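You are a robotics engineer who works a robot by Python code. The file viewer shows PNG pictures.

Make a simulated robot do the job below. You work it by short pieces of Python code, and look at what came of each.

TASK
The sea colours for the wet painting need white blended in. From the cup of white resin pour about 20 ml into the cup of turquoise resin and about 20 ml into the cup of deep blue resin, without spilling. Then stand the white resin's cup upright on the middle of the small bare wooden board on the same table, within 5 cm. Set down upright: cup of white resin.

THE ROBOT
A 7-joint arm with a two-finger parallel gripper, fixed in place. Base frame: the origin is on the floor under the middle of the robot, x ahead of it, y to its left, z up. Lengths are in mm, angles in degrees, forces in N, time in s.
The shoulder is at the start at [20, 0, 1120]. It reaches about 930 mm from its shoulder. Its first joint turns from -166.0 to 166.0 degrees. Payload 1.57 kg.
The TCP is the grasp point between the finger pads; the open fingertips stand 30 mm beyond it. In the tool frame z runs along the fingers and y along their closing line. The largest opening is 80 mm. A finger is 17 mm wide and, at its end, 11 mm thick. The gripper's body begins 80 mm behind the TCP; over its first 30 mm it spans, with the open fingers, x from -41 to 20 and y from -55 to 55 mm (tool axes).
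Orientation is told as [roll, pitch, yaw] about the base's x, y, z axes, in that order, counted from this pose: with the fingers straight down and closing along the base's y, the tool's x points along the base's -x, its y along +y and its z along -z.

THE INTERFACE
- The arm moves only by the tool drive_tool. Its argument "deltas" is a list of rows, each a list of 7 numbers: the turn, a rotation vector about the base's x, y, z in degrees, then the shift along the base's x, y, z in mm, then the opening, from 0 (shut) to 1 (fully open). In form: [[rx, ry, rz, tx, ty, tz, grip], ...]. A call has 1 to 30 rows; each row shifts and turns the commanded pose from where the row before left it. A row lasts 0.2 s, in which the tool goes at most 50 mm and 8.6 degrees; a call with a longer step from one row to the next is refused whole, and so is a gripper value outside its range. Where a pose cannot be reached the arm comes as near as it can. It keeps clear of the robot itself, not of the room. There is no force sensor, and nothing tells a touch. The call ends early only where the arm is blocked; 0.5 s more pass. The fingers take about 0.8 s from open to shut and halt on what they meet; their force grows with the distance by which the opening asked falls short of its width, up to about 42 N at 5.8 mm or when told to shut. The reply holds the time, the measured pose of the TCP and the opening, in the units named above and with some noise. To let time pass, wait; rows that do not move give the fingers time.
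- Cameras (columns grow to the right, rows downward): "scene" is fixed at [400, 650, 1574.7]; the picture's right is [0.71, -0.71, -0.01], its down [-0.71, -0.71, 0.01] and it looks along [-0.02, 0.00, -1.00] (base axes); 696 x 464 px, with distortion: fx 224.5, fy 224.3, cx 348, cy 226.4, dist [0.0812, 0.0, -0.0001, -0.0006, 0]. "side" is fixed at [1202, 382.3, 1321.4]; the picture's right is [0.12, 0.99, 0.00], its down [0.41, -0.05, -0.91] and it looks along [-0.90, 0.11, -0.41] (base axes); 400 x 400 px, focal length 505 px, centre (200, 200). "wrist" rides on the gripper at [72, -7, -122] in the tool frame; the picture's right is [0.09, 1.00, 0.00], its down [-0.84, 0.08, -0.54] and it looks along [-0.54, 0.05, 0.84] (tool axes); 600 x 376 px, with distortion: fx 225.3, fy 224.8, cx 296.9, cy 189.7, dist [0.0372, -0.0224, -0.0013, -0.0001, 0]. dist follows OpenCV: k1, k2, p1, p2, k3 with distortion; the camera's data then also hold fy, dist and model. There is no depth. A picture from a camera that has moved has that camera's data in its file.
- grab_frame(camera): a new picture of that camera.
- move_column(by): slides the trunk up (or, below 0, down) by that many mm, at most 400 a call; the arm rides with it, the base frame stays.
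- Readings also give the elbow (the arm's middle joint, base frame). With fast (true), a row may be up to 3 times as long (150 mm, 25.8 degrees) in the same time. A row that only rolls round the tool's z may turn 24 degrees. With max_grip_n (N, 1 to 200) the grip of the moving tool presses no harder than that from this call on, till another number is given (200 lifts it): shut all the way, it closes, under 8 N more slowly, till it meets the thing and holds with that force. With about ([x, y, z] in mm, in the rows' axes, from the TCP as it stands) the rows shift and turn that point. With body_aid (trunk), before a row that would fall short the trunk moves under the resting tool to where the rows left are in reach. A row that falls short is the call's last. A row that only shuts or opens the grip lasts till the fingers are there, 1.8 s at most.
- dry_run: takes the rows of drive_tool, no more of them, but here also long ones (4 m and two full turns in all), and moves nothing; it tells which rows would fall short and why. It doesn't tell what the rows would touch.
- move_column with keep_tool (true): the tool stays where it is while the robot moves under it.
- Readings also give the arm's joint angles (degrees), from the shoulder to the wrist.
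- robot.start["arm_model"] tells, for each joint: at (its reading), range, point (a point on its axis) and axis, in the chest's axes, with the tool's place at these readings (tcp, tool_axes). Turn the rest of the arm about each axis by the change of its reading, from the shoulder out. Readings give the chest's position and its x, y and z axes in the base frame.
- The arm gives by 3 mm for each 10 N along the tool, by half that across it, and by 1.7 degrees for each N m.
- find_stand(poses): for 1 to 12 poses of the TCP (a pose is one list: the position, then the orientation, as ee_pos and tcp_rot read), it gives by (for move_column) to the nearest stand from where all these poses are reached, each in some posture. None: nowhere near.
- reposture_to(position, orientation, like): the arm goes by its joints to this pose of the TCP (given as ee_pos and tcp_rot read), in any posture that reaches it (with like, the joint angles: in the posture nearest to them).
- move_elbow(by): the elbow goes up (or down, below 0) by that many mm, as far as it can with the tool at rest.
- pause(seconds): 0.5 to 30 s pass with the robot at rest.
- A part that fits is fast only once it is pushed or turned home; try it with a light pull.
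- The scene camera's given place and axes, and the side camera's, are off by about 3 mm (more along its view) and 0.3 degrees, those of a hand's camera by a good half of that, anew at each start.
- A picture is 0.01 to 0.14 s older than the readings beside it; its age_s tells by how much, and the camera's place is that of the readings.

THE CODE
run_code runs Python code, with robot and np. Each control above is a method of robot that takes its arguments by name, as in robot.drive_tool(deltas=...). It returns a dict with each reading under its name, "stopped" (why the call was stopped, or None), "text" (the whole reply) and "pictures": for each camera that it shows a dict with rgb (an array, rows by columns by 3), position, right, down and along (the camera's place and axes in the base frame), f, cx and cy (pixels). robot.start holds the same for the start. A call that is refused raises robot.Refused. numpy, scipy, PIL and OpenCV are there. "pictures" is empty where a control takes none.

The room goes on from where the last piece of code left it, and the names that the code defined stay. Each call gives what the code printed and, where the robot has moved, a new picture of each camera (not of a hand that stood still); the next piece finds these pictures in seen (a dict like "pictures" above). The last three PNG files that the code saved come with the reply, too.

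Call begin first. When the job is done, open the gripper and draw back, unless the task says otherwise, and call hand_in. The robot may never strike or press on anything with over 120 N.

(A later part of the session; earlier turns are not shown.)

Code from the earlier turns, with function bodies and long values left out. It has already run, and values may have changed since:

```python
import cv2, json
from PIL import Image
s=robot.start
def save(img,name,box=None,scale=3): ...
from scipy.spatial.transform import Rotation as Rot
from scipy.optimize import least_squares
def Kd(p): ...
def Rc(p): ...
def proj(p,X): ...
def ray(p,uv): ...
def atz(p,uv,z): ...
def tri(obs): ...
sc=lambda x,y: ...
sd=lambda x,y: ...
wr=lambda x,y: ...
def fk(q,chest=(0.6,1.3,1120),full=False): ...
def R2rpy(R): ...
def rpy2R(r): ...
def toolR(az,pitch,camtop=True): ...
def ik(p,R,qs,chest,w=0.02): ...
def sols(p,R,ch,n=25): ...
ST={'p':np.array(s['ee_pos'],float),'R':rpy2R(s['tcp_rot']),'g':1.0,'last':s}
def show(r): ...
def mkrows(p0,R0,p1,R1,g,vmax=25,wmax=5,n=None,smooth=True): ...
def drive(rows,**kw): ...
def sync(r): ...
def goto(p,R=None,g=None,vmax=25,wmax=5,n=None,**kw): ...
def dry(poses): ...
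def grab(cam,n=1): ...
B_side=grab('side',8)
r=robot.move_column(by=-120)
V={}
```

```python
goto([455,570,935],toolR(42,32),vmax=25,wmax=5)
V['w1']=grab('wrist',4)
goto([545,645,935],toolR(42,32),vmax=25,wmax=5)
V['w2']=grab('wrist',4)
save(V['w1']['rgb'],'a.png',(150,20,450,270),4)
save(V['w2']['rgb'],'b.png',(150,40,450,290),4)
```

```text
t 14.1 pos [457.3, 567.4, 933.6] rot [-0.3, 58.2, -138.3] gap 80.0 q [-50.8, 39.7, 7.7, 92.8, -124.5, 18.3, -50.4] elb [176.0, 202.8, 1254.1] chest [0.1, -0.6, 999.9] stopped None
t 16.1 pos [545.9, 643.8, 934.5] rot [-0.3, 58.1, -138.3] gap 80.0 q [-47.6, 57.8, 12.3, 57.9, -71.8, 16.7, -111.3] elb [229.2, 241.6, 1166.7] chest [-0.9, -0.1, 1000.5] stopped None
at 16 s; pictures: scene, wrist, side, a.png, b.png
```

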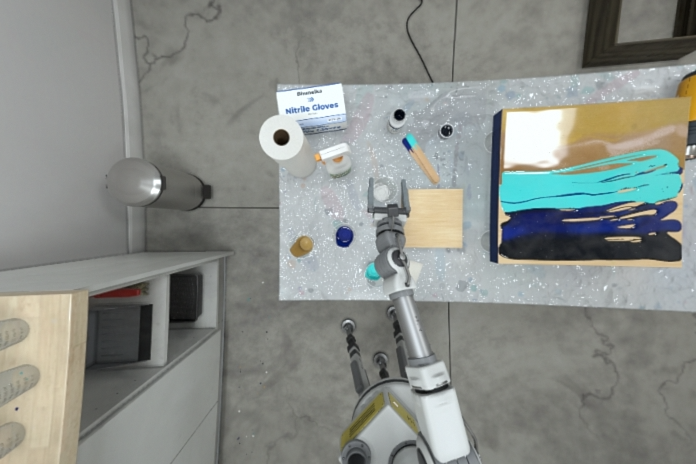

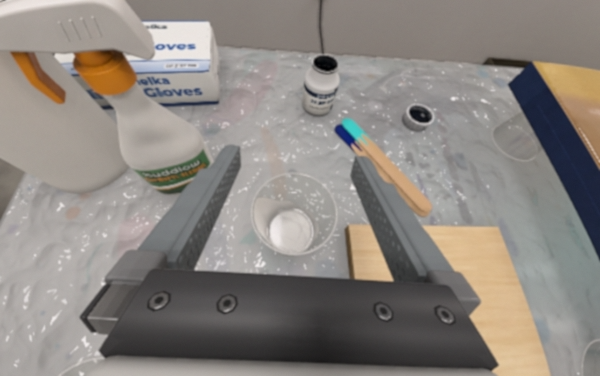

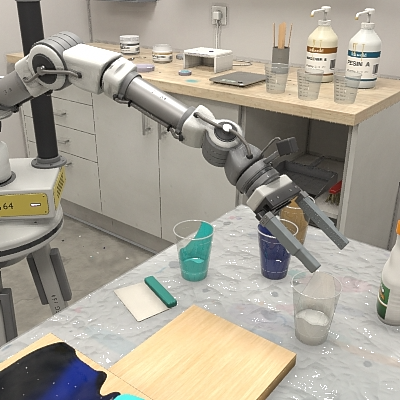

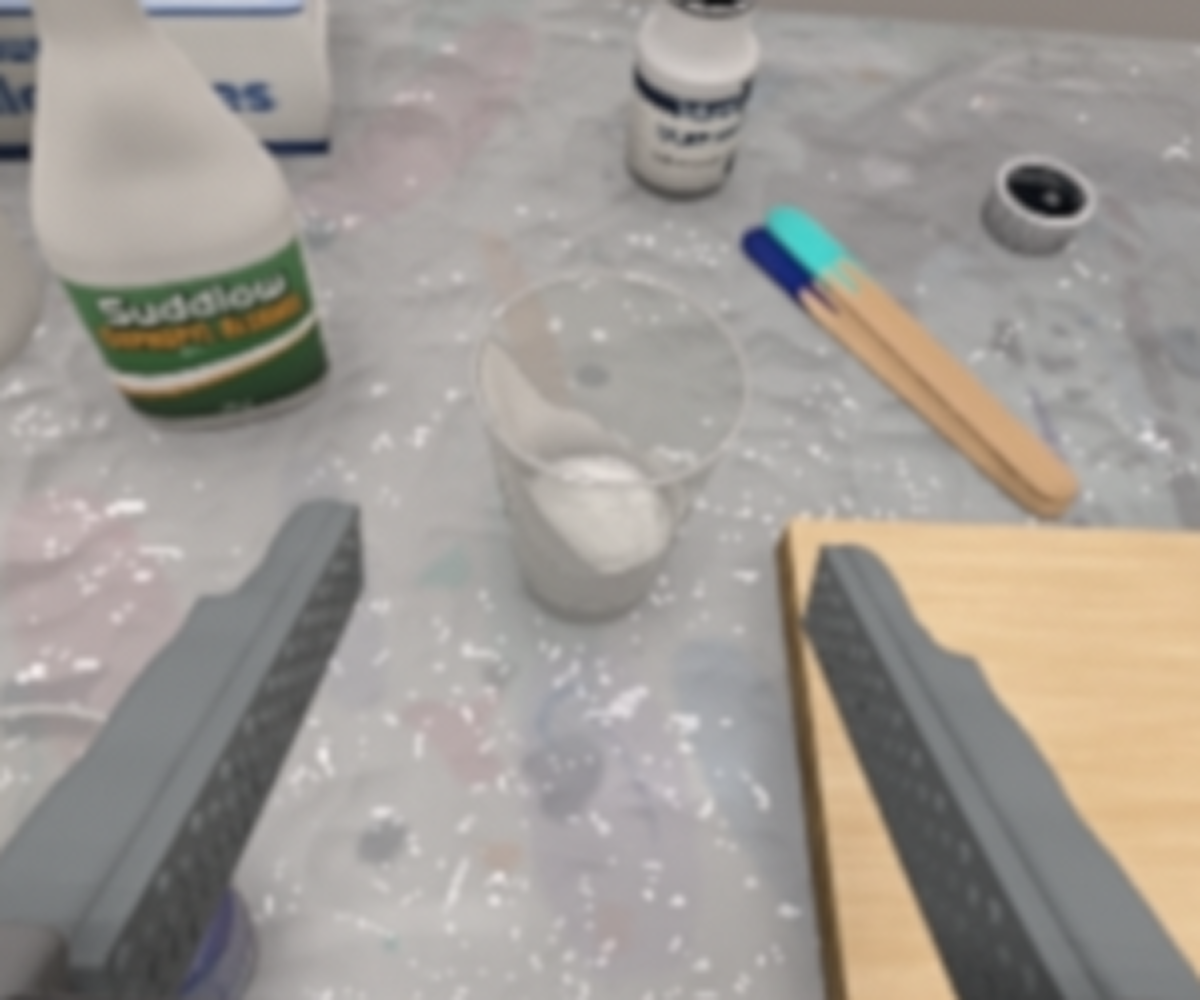

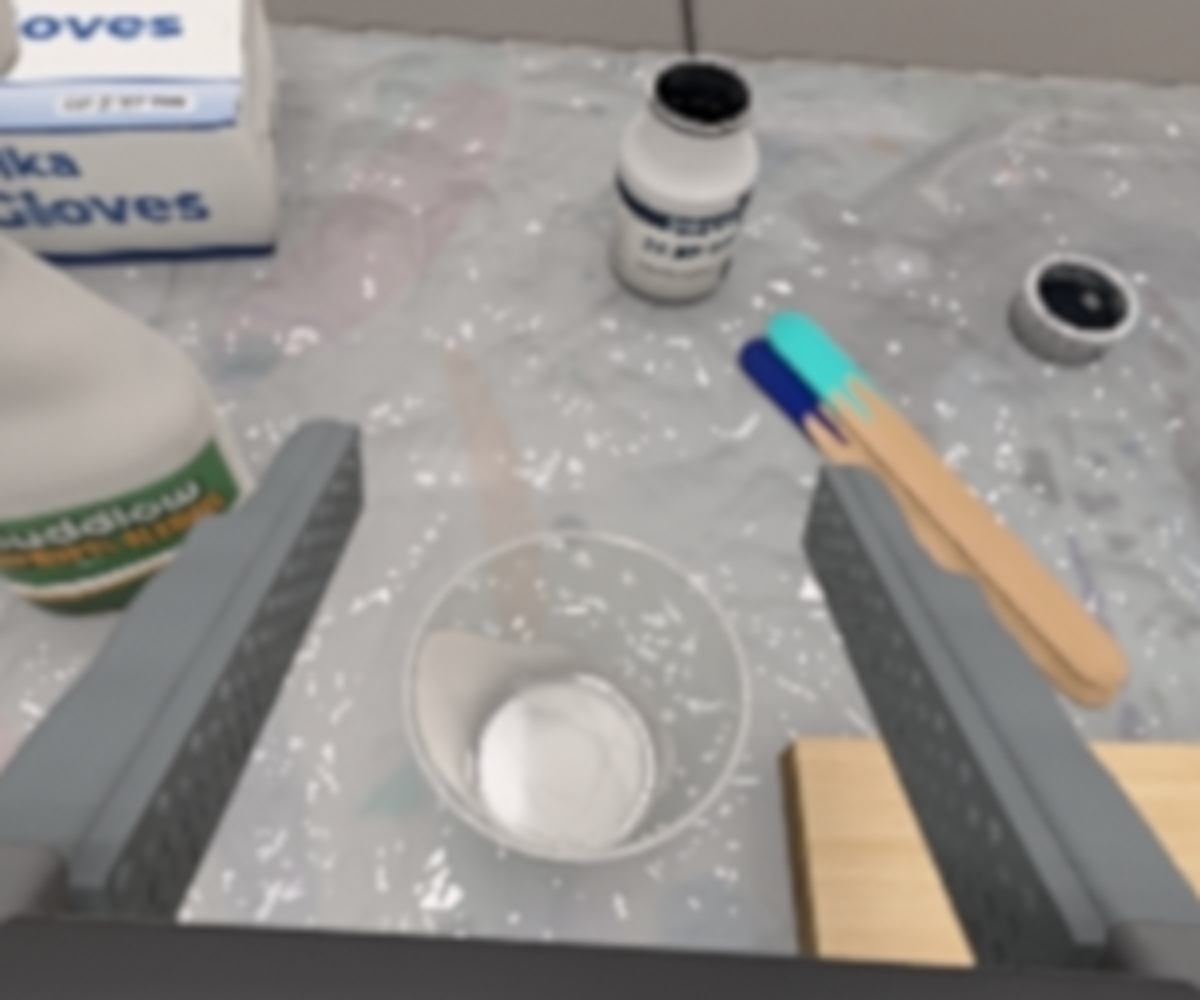

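```python
from scipy.ndimage import map_coordinates,gaussian_filter
def circ(c,r,a=None,R=np.eye(3)):
    if a is None:a=np.linspace(0,360,90,endpoint=False)
    a=np.radians(a);return np.array(c,float)+np.c_[r*np.cos(a),r*np.sin(a),0*a]@R.T
def gray(p): return p.get('avg',p['rgb']).astype(float).mean(2)
def ridge_pts(p,c,r,w=2.5,R=np.eye(3),thr=3,a=None):
    if a is None:a=np.linspace(0,360,90,endpoint=False)
    uv=proj(p,circ(c,r,a,R));t=proj(p,circ(c,r,a+1,R))-uv;t/=np.linalg.norm(t,axis=1)[:,None];n=np.c_[t[:,1],-t[:,0]]
    G=gaussian_filter(gray(p),0.5);ss=np.arange(-w,w+.01,.1);out=[]
    for u,nn,tt in zip(uv,n,t):
        f=lambda o:np.mean([map_coordinates(G,((u+k*tt)[:,None]+nn[:,None]*(ss+o))[::-1],order=3,prefilter=False) for k in (-1,0,1)],0)
        v=f(0)-0.5*(f(2)+f(-2));i=np.argmax(v)
        if 0<i<len(ss)-1 and v[i]>thr and min(f(0)[i]-f(2)[i],f(0)[i]-f(-2)[i])>0: out.append(u+nn*ss[i])
    return np.array(out)
from scipy.spatial import cKDTree
def cdist(p,c,r,pts,R=np.eye(3)):
    uv=proj(p,circ(c,r,np.linspace(0,360,361),R));i=cKDTree(uv[:-1]).query(pts)[1]
    t=uv[i+1]-uv[i-1 if False else i];t/=np.linalg.norm(t,axis=1)[:,None]
    d=pts-uv[i];return d[:,0]*t[:,1]-d[:,1]*t[:,0]
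def fitrim(views,x0):
    x=np.array(x0,float)
    for w in (4,2.5,1.5):
        P=[ridge_pts(p,x[:3],x[3],w) for p in views]
        res=least_squares(lambda x:np.concatenate([cdist(p,x[:3],x[3],q) for p,q in zip(views,P)]),x,loss='soft_l1',f_scale=.4);x=res.x
    print(x,[ (len(q),round(np.median(np.abs(cdist(p,x[:3],x[3],q))),2)) for p,q in zip(views,P)])
    return x
def over(p,curves,box,scale,name=None):
    im=cv2.resize(p['rgb'][box[1]:box[3],box[0]:box[2]],None,fx=scale,fy=scale,interpolation=cv2.INTER_CUBIC)
    cols=[(255,0,0),(0,160,0),(255,0,255),(255,140,0),(0,0,255),(0,0,0)]
    for k,C in enumerate(curves):
        for u in (proj(p,C)-box[:2]+.5)*scale-.5:
            cv2.circle(im,(int(round(u[0])),int(round(u[1]))),1,cols[k%6],-1)
    if name: Image.fromarray(im).save(name)
    return im
W=fitrim([V['w1'],V['w2'],V['b1']],[550,651,864,39])
W2=fitrim([V['w1'],V['w2'],V['b1'],B_side],W)
T=fitrim([V['a'],V['t1'],B_side],[345,477,864,39])
Bl=fitrim([V['a'],V['t1'],V['b1'],B_side],[357,636,864,39])
Bl2=fitrim([V['a'],V['t1'],V['b1']],[357,636,864,39])
def cupcurves(c,lev,rb=26,zb=762):
    rl=rb+(c[3]-1-rb)*lev/(c[2]-zb)
    return [circ(c[:3],c[3]),circ([c[0],c[1],zb],rb),circ([c[0],c[1],zb+lev],rl-.7)]
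a=over(B_side,cupcurves(W2,32),(275,260,355,355),8)
b=over(V['w1'],cupcurves(W2,32),(255,80,350,180),8)
c=over(V['w2'],cupcurves(W2,32),(245,165,345,265),8)
Image.fromarray(np.hstack([a[:760],b[:760],c[:760]])).save('a.png')
over(B_side,cupcurves(T,28)+cupcurves(Bl,22),(165,205,310,295),8,'b.png');
```

```text
[550.26 645.97 868.08  38.82] [(56, np.float64(0.46)), (76, np.float64(0.09)), (60, np.float64(0.37))]
[550.71 646.23 867.35  38.95] [(55, np.float64(0.35)), (76, np.float64(0.18)), (59, np.float64(0.52)), (62, np.float64(0.53))]
[346.19 473.42 867.84  39.02] [(66, np.float64(0.59)), (77, np.float64(0.3)), (80, np.float64(0.19))]
[358.74 632.86 867.42  39.  ] [(74, np.float64(0.51)), (64, np.float64(0.45)), (84, np.float64(0.19)), (59, np.float64(0.1))]
[358.73 632.84 867.45  38.99] [(75, np.float64(0.5)), (63, np.float64(0.49)), (84, np.float64(0.2))]
at 16 s; pictures: b.png
```

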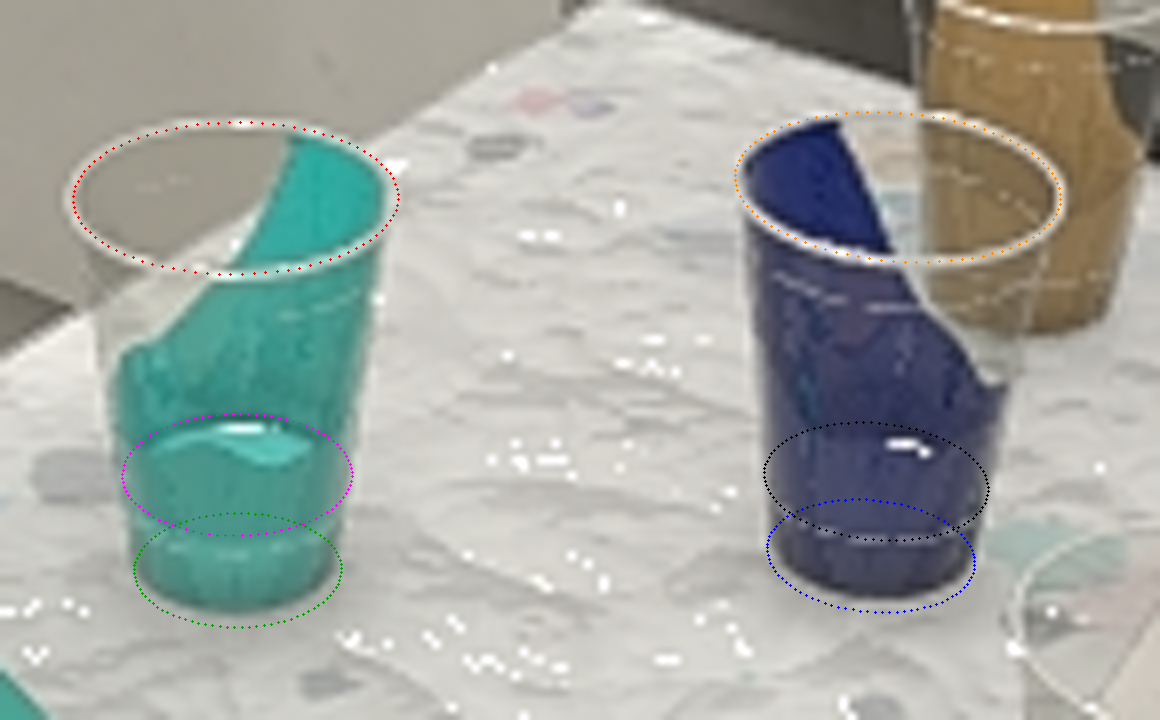

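View /workdir/runs/start0/a.png

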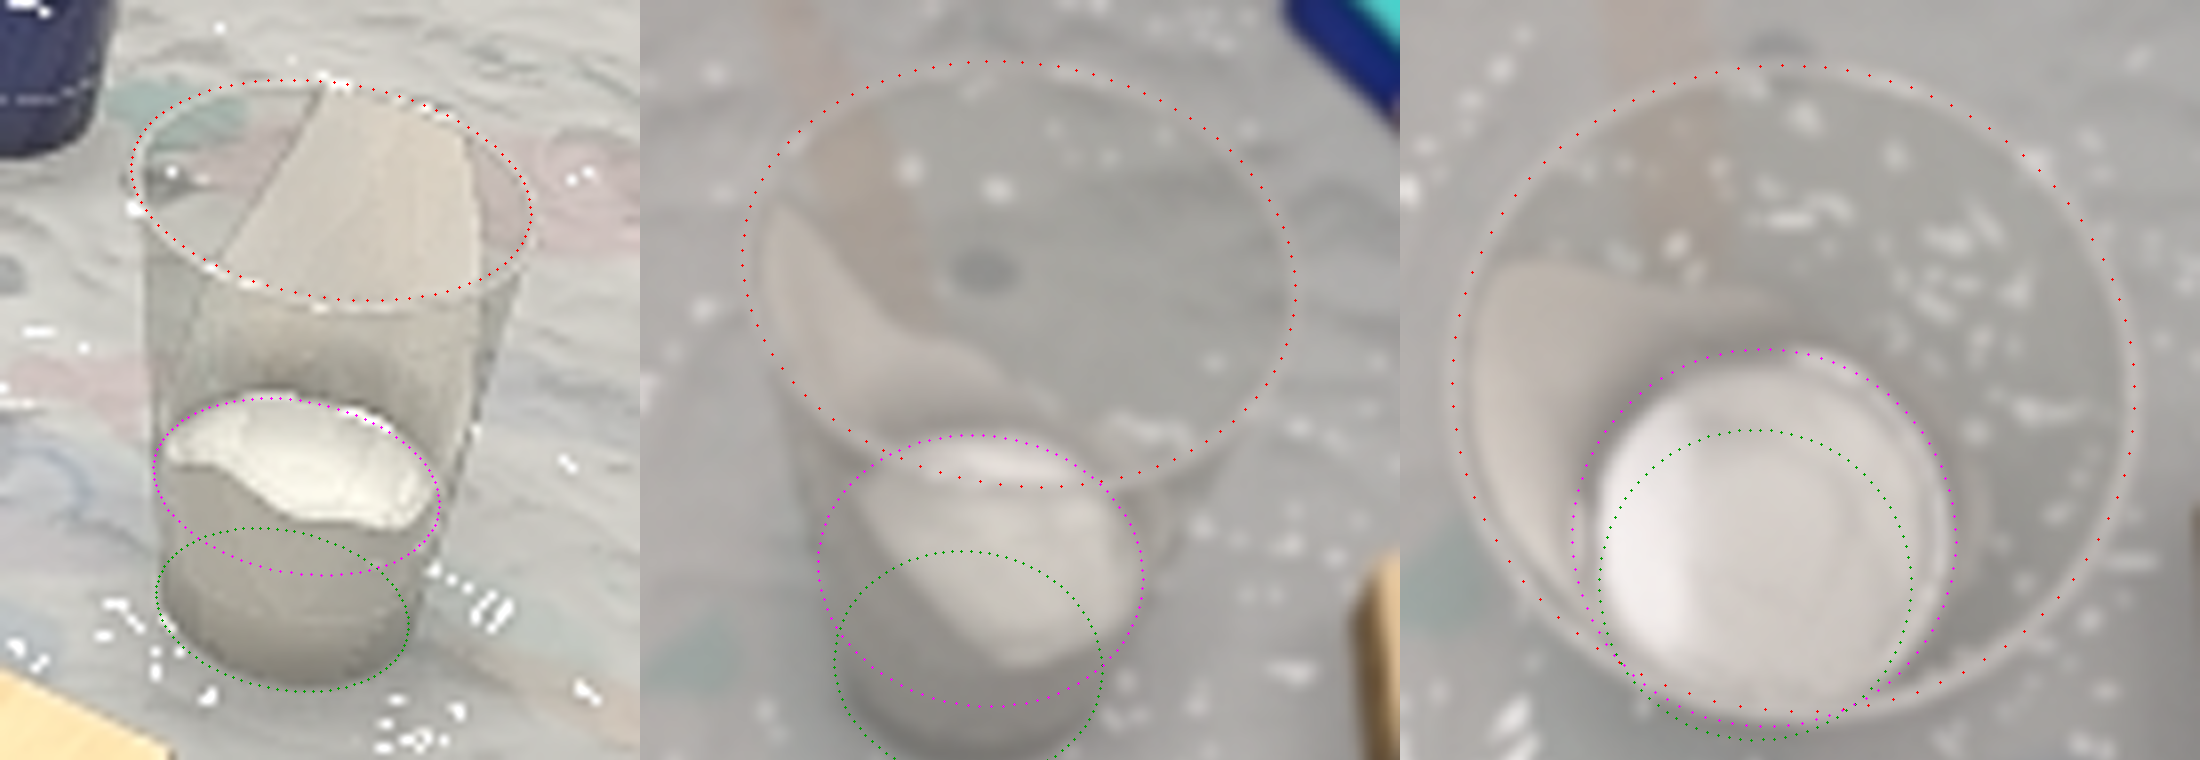

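```python
AZ=44;PIT=32
hd=np.array([np.cos(np.radians(AZ)),np.sin(np.radians(AZ)),0])
G=np.array([550.7,646.2,821.])
RG=toolR(AZ,PIT)
pre0=G-85*hd+[0,0,110];pre1=G-80*hd+[0,0,35]
dry([(pre0,RG),(pre1,RG),(G-40*hd+[0,0,8],RG),(G,RG),(G+[0,0,120],RG)])
goto(pre0,RG,vmax=20)
goto(pre1,RG,vmax=15)
V['w3']=grab('wrist',4)
W3=fitrim([V['w3']],W2)
r=ST['last'];pp=np.array(r['ee_pos']);RR=rpy2R(r['tcp_rot'])
def tl(p,pts):
    # tool-frame points to base using the picture's camera pose
    return np.array(pts,float)@RR.T+pp
fing=[[x,y,z] for x in (-8.5,8.5) for y in (-40,40) for z in np.arange(-60,31,5)]
over(V['w3'],cupcurves(W2,30,zb=765)+[tl(V['w3'],fing)],(170,40,430,290),4,'a.png');
```

```text
every row is in reach
t 17.9 pos [489.5, 588.7, 930.9] rot [-0.1, 58.3, -136.5] gap 80.0 q [-50.1, 44.3, 5.9, 84.3, -121.4, 13.2, -55.8] elb [190.9, 213.2, 1232.6] chest [0.3, -0.4, 999.5] stopped None
t 19.8 pos [493.1, 590.4, 856.0] rot [-0.1, 58.3, -136.5] gap 80.0 q [-43.9, 53.3, 15.5, 83.3, -136.2, 21.2, -47.5] elb [238.1, 220.5, 1187.2] chest [0.3, -0.4, 999.5] stopped None
[732.16 803.67 678.26 102.66] [(82, np.float64(0.1))]
at 20 s; pictures: scene, wrist, side, a.png
```

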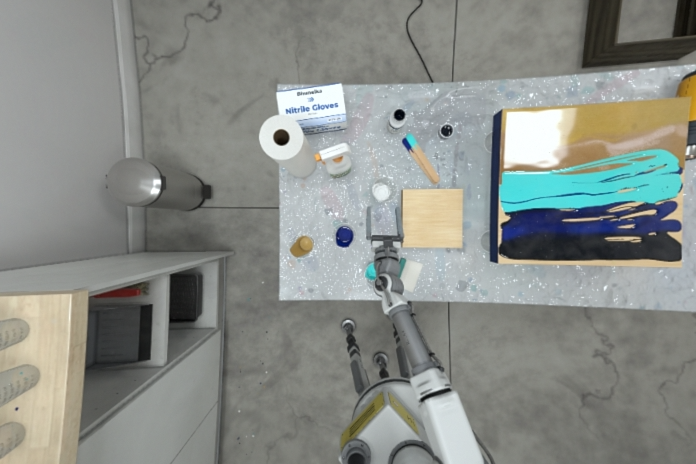

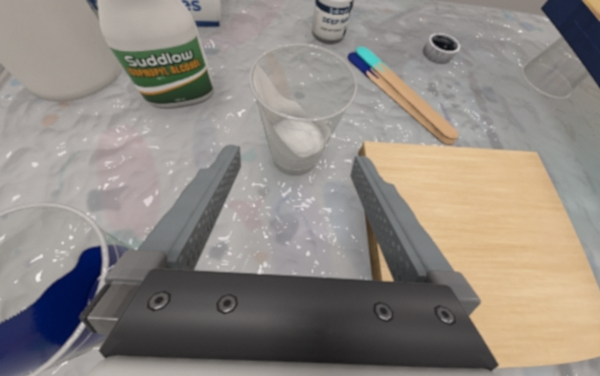

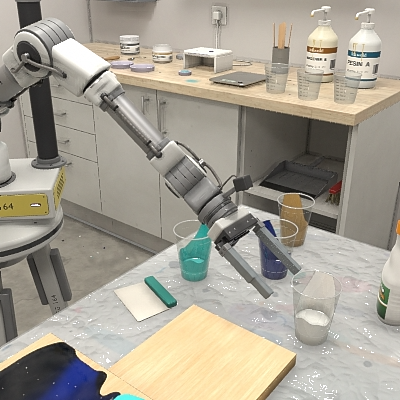

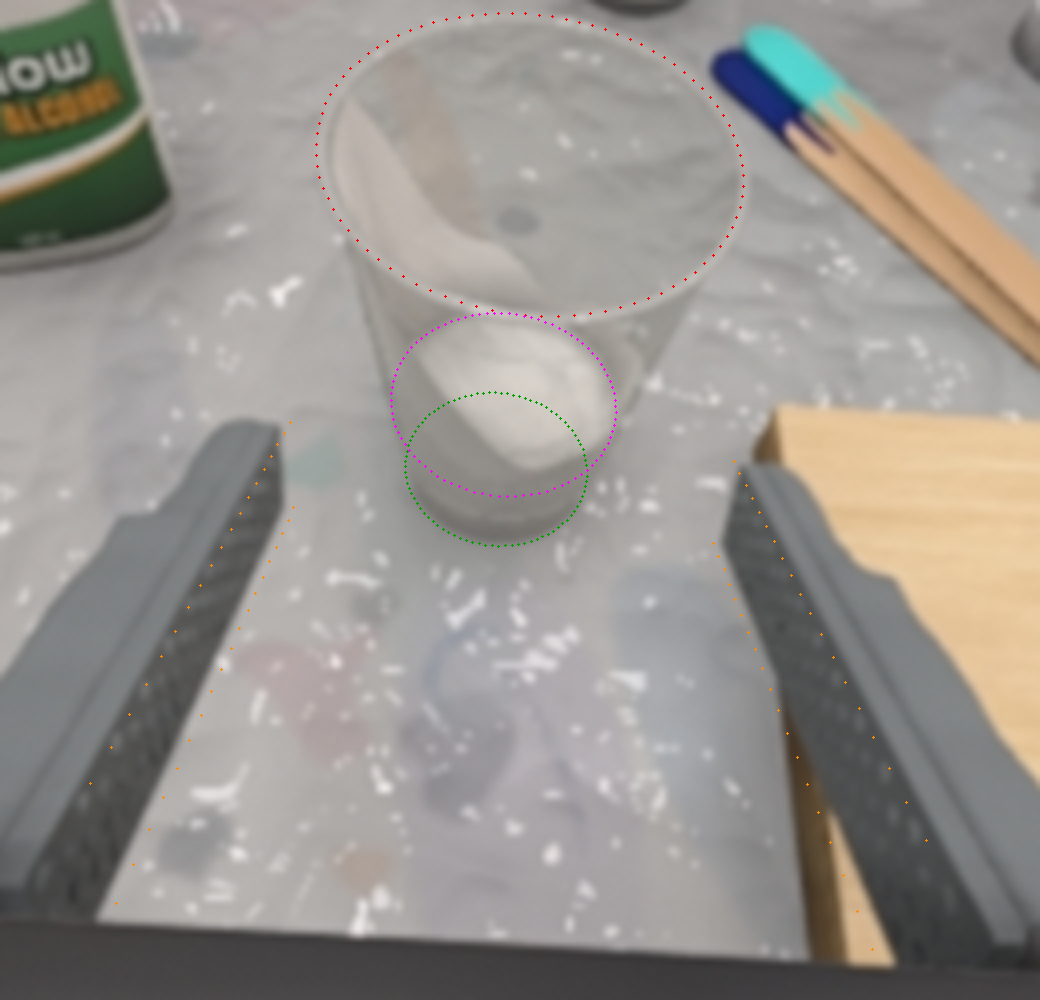

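```python
def fitrim_fixed(views,x0,r=39.0):
    x=np.array(x0[:3],float)
    for w in (4,2.5,1.5):
        P=[ridge_pts(p,x,r,w) for p in views]
        x=least_squares(lambda x:np.concatenate([cdist(p,x,r,q) for p,q in zip(views,P)]),x,loss='soft_l1',f_scale=.4).x
    print(x,[ (len(q),round(float(np.median(np.abs(cdist(p,x,r,q)))),2)) for p,q in zip(views,P)])
    return np.r_[x,r]
fitrim_fixed([V['w3']],W2)
goto(G-42*hd+[0,0,8],RG,vmax=10)
V['w4']=grab('wrist',4)
W4=fitrim_fixed([V['w4']],W2)
over(V['w4'],cupcurves(W4,30,zb=765),(170,20,430,290),4,'a.png');
sdp=grab('side');save(sdp['rgb'],'b.png',(130,130,400,370),4)
```

```text
[551.6  646.23 866.25] [(82, 0.1)]
t 21.7 pos [521.6, 617.6, 829.3] rot [0.0, 58.2, -136.4] gap 80.0 q [-46.6, 60.8, 11.6, 71.6, -131.6, 16.9, -51.3] elb [240.5, 246.2, 1145.4] chest [0.3, -0.4, 999.4] stopped None
[552.08 646.25 866.52] [(82, 0.12)]
at 22 s; pictures: scene, wrist, side, a.png, b.png
```

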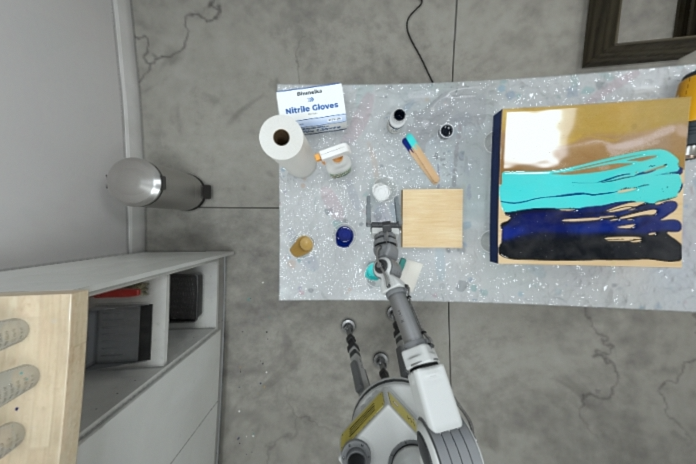

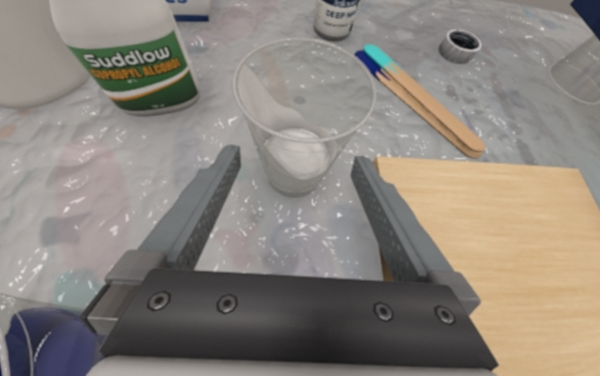

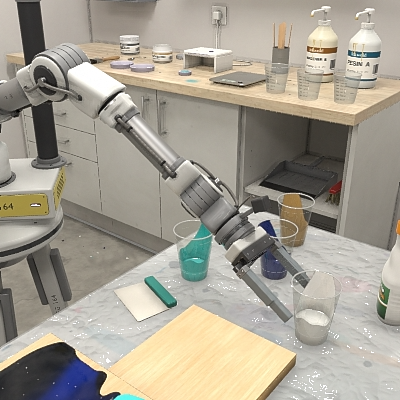

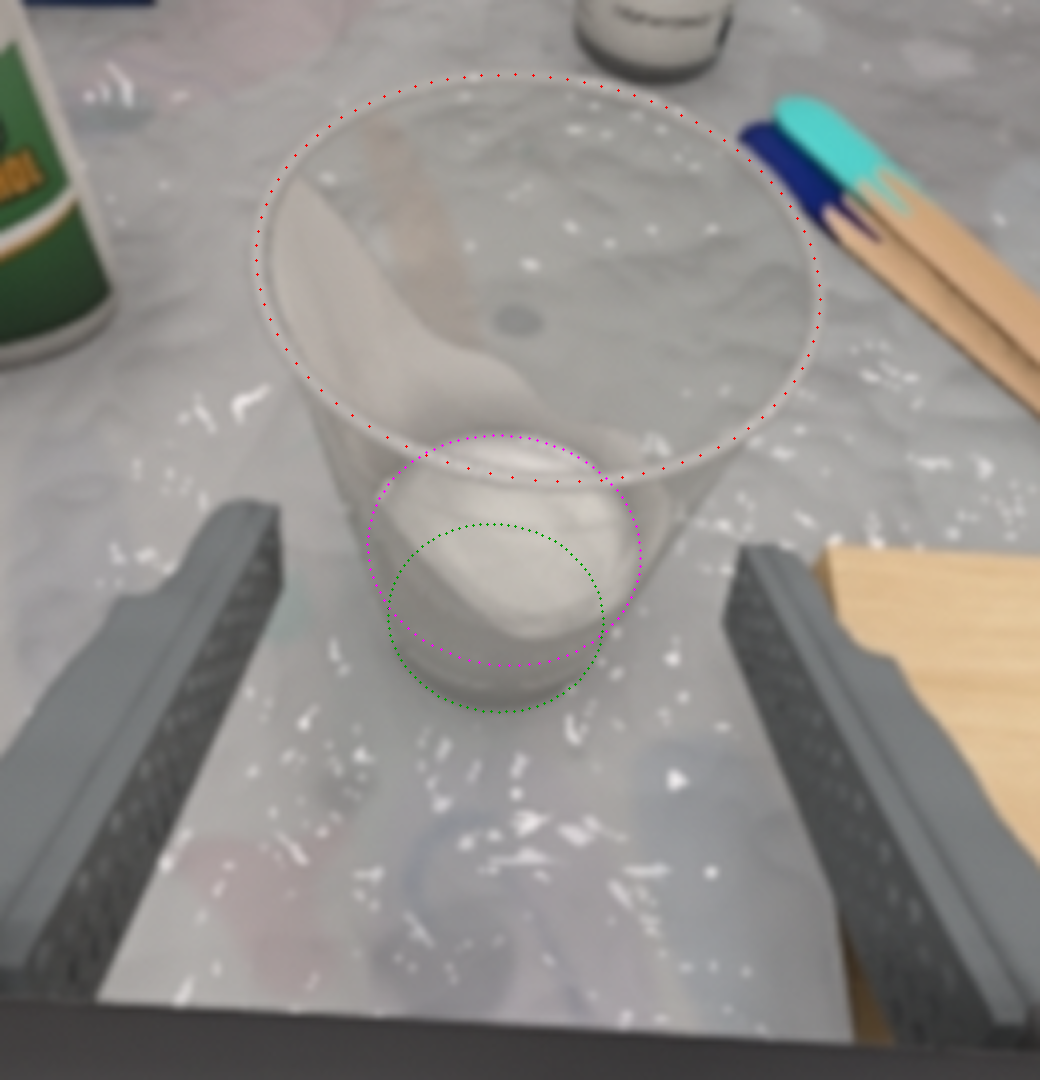

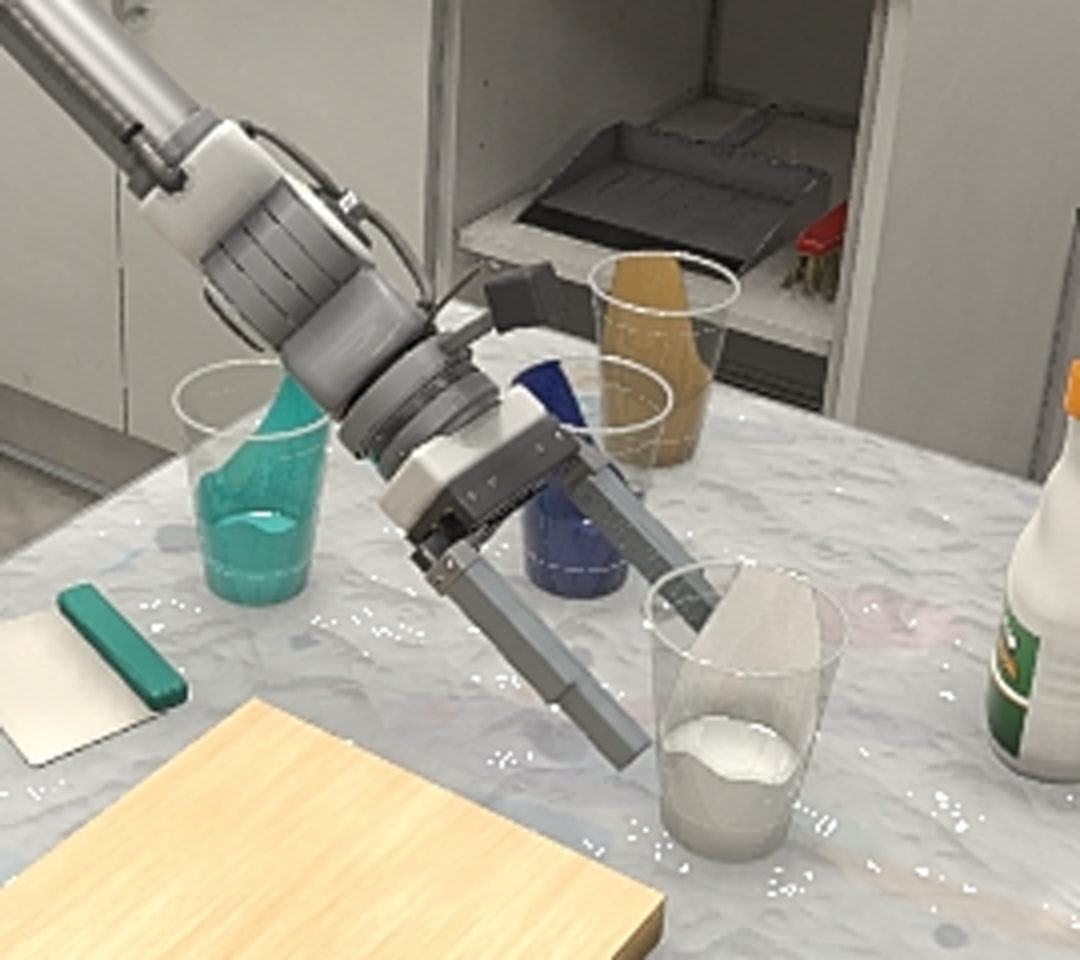

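```python
G=np.array([551.6,646.2,820.])
goto(G,RG,vmax=8)
V['w5']=grab('wrist',4)
W5=fitrim_fixed([V['w5']],W4)
r=ST['last'];print('cup rim in tool',rpy2R(r['tcp_rot']).T@(W5[:3]-r['ee_pos']))
over(V['w5'],cupcurves(W5,30,zb=765),(170,20,430,290),4,'a.png');
sdp=grab('side');save(sdp['rgb'],'b.png',(130,130,400,370),4)
```

```text
t 23.8 pos [551.2, 646.4, 819.7] rot [-0.1, 58.2, -136.4] gap 80.0 q [-55.0, 68.3, -5.3, 56.3, -109.1, 5.6, -61.6] elb [221.3, 282.8, 1104.1] chest [0.3, -0.4, 999.4] stopped None
[551.67 646.9  866.59] [(88, 0.1)]
cup rim in tool [ 40.21  -0.07 -24.13]
at 24 s; pictures: scene, wrist, side, a.png, b.png
```

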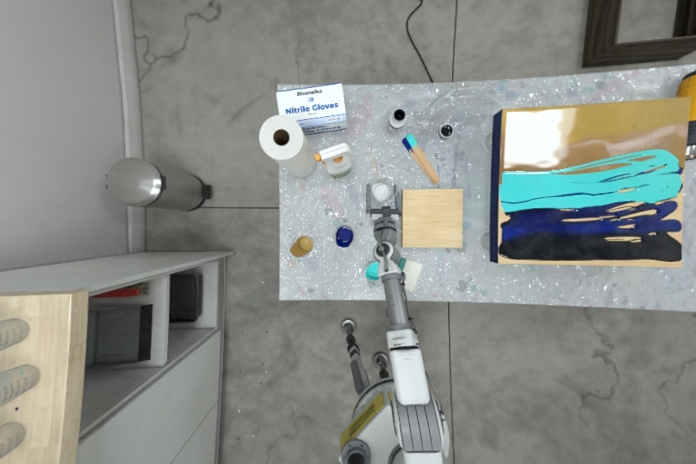

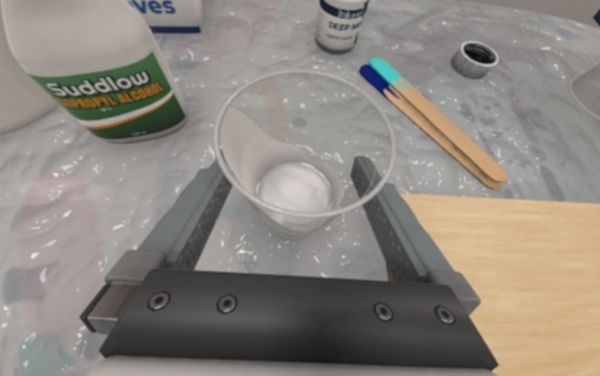

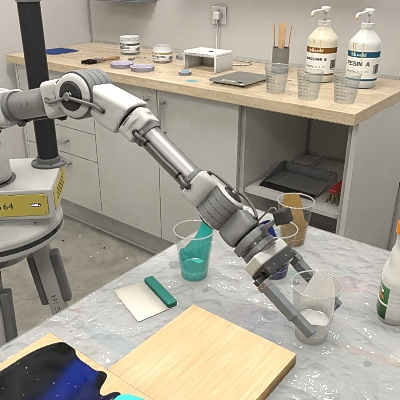

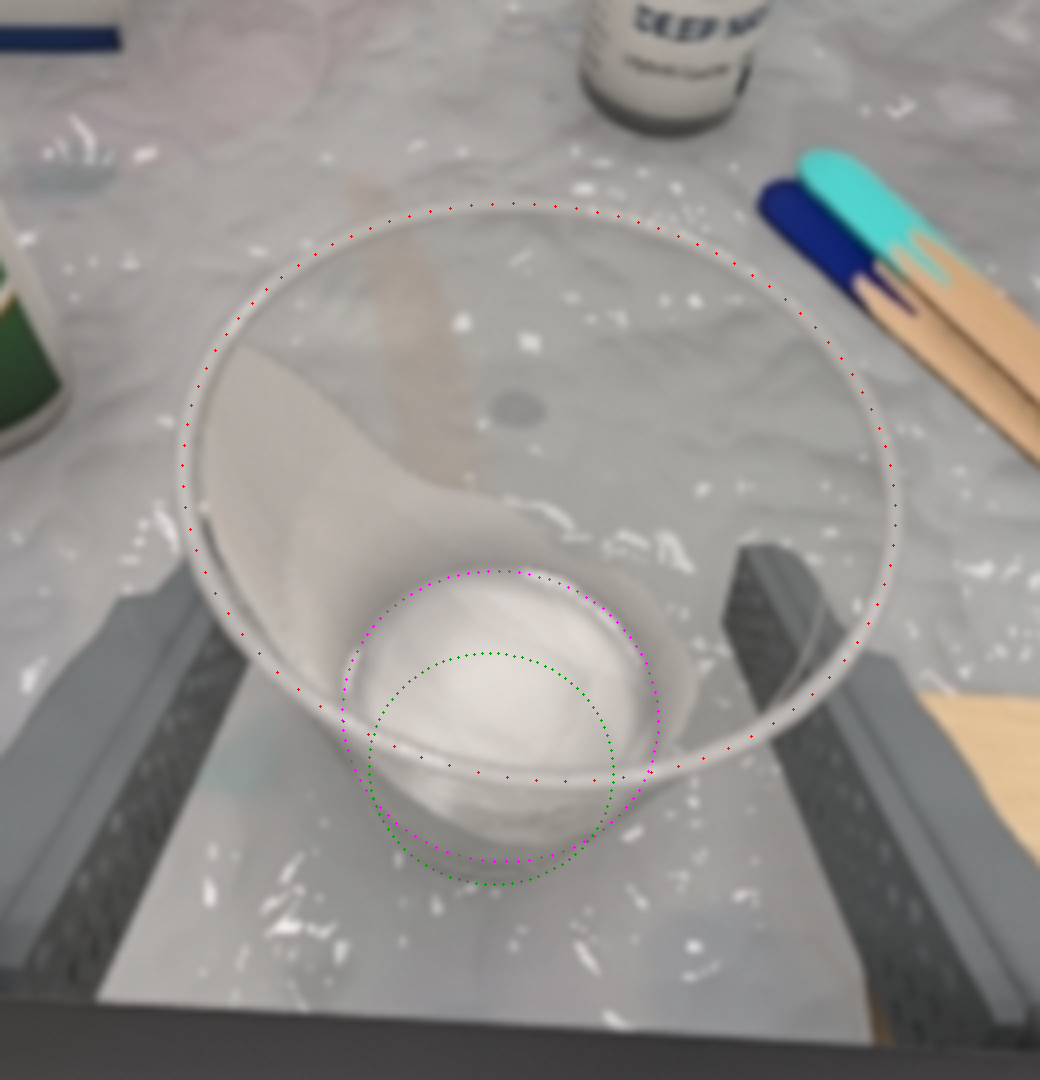

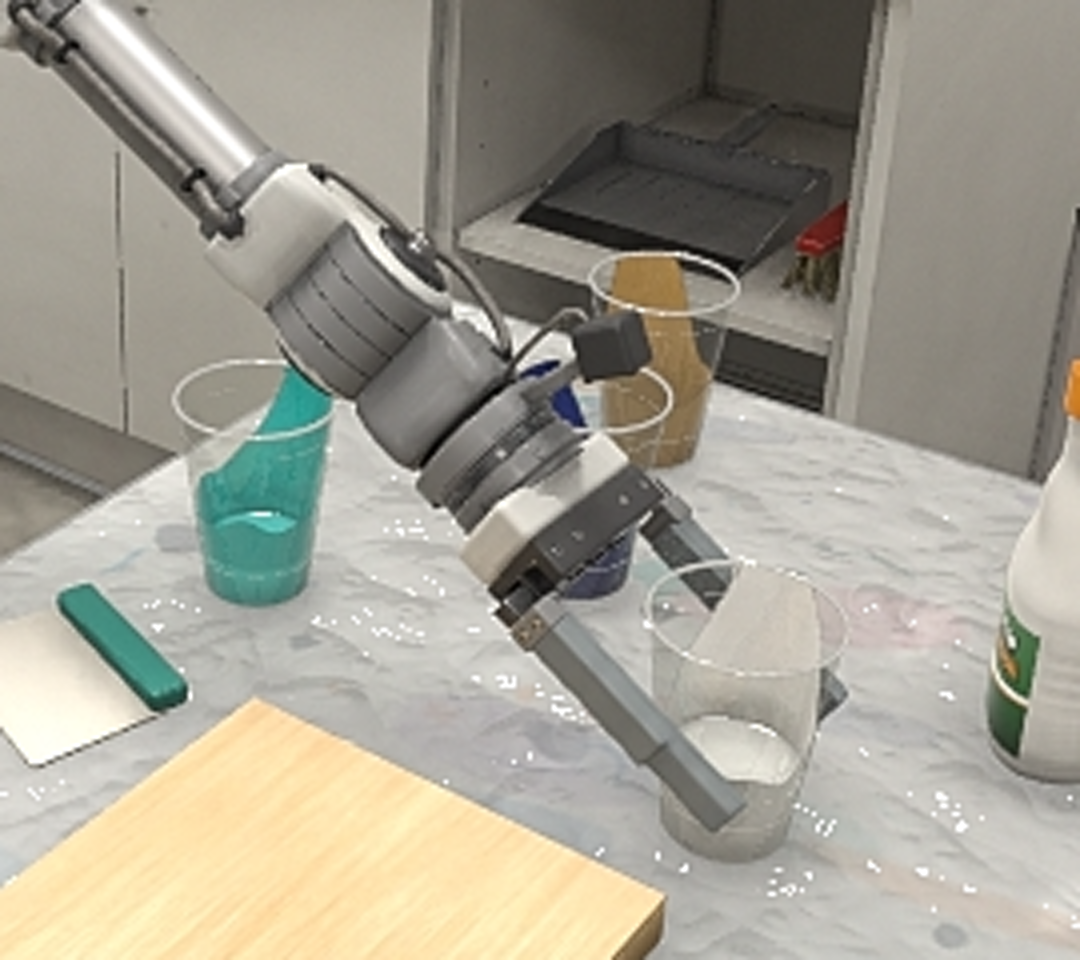

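```python
S_pre=grab('side',4)
r=drive([[0,0,0,0,0,0,0]],max_grip_n=6);show(r)
r=drive([[0,0,0,0,0,0,0]]*3,max_grip_n=10);show(r);print(r['text'])
V['w6']=grab('wrist',4)
W6=fitrim_fixed([V['w6']],W5)
print('cup rim in tool',rpy2R(r['tcp_rot']).T@(W6[:3]-r['ee_pos']))
over(V['w6'],cupcurves(W6,30,zb=765),(170,20,430,290),4,'a.png');
```

```text
t 24.9 pos [551.9, 644.8, 820.2] rot [-0.1, 58.2, -136.4] gap 66.0 q [-54.9, 68.2, -5.2, 56.3, -109.3, 5.5, -61.6] elb [223.3, 282.0, 1102.9] chest [0.3, -0.4, 999.4] stopped None
t 25.6 pos [551.9, 644.8, 820.2] rot [-0.2, 58.2, -136.5] gap 64.9 q [-54.9, 68.2, -5.2, 56.3, -109.2, 5.5, -61.6] elb [223.3, 282.0, 1102.9] chest [0.3, -0.4, 999.5] stopped None
clock: 25.6
ee_pos: [551.9, 644.8, 820.2]
tcp_rot: [-0.2, 58.2, -136.5]
finger_gap: 64.9
joint angles: [-54.9, 68.2, -5.2, 56.3, -109.2, 5.5, -61.6]
elbow: [223.3, 282.0, 1102.9]
joints allow a turn about the tool's z of: [310.0, -170.0]
trunk travel left (down, up): [-180.0, 300.0]
chest position: [0.3, -0.4, 999.5]
chest axes: [[1.0, 0.0, 0.0], [0.0, 1.0, 0.0], [0.0, 0.0, 1.0]]
[550.87 645.62 864.33] [(80, 0.91)]
cup rim in tool [ 37.41  -1.39 -23.41]
at 26 s; pictures: scene, wrist, side, a.png
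```

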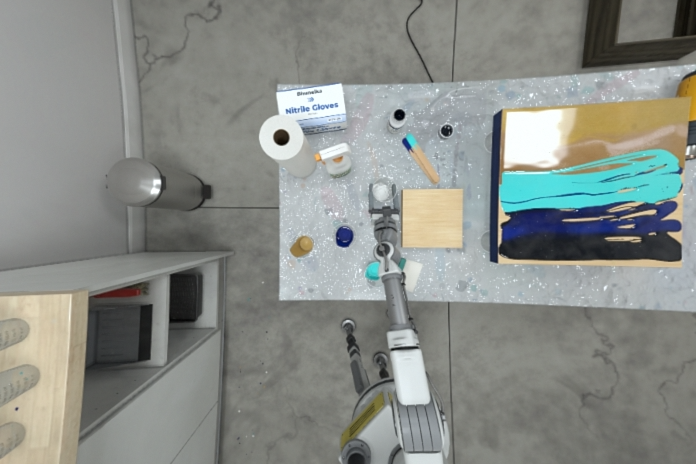

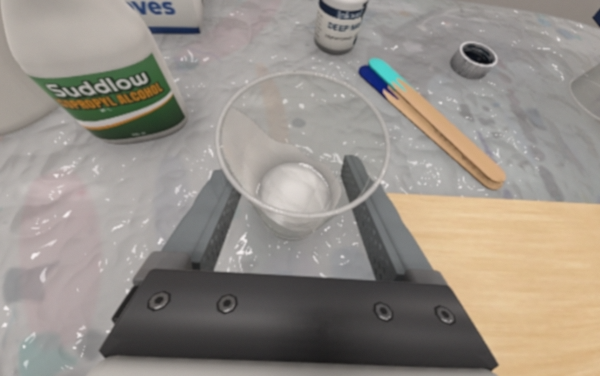

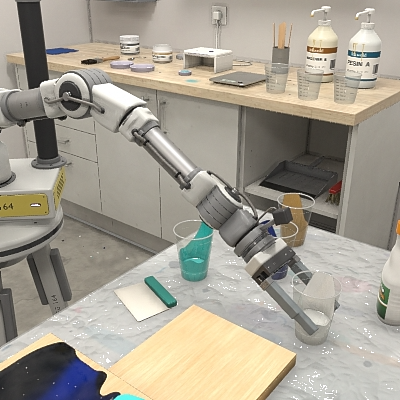

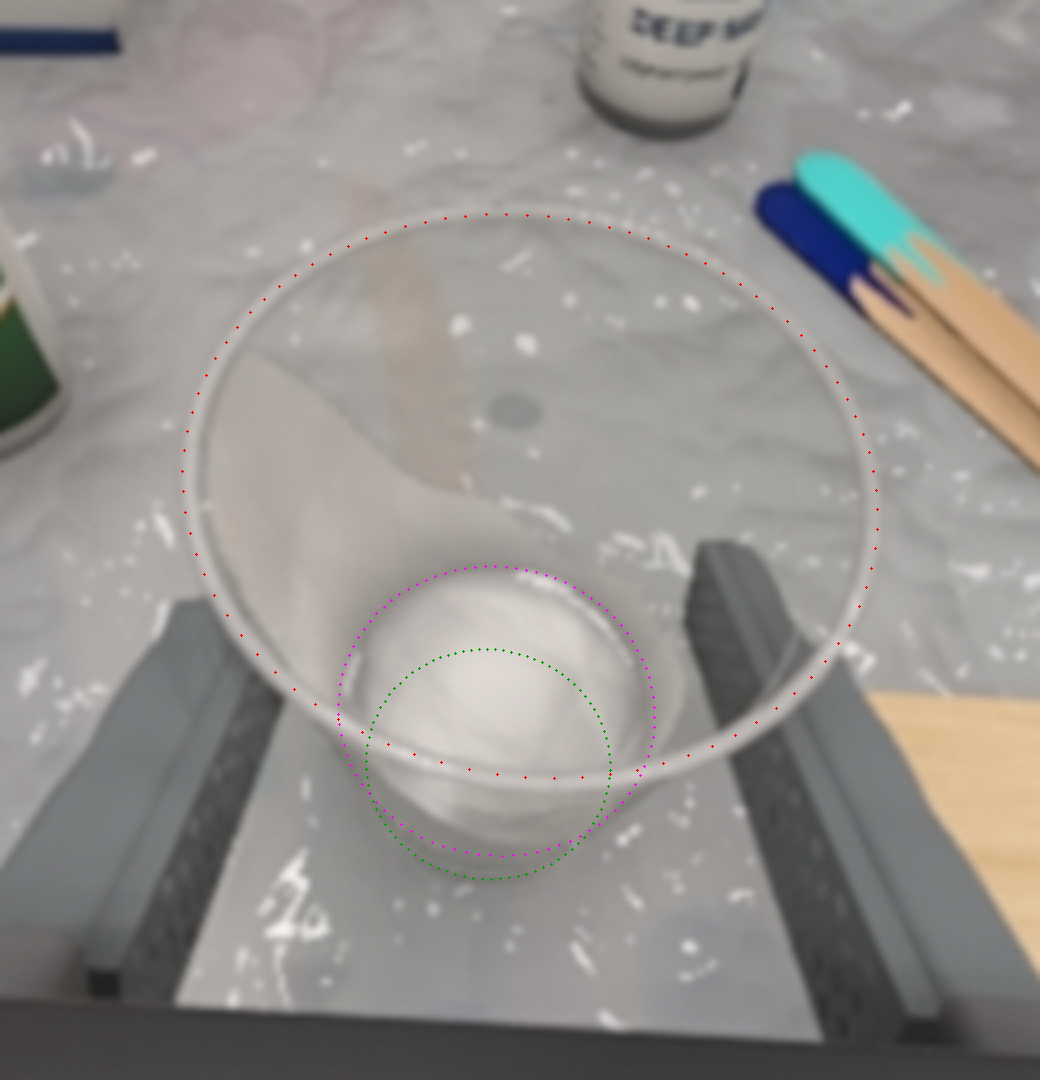

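```python
ZG=820.0
goto(G+[0,0,20],RG,vmax=6)
V['w7']=grab('wrist',3)
goto(G+[-12,-12,150],RG,vmax=15)
V['w8']=grab('wrist',4)
ims=[over(V[k],[],(200,50,410,260),3) for k in ('w6','w7','w8')]
Image.fromarray(np.hstack(ims)).save('a.png')
S1=grab('side',4);save(S1['rgb'],'b.png',(240,130,400,290),6)
```

```text
t 27.0 pos [552.6, 647.5, 839.5] rot [-0.2, 58.2, -136.5] gap 64.9 q [-60.9, 67.5, -18.4, 56.6, -99.5, -0.9, -60.8] elb [198.4, 297.9, 1106.6] chest [0.3, -0.4, 999.8] stopped None
t 30.2 pos [540.5, 634.6, 969.1] rot [-0.1, 58.2, -136.5] gap 64.9 q [-73.4, 59.3, -44.7, 61.6, -109.1, -17.6, -36.0] elb [134.0, 301.7, 1163.1] chest [0.3, -0.4, 999.8] stopped None
at 30 s; pictures: scene, wrist, side, a.png, b.png
```

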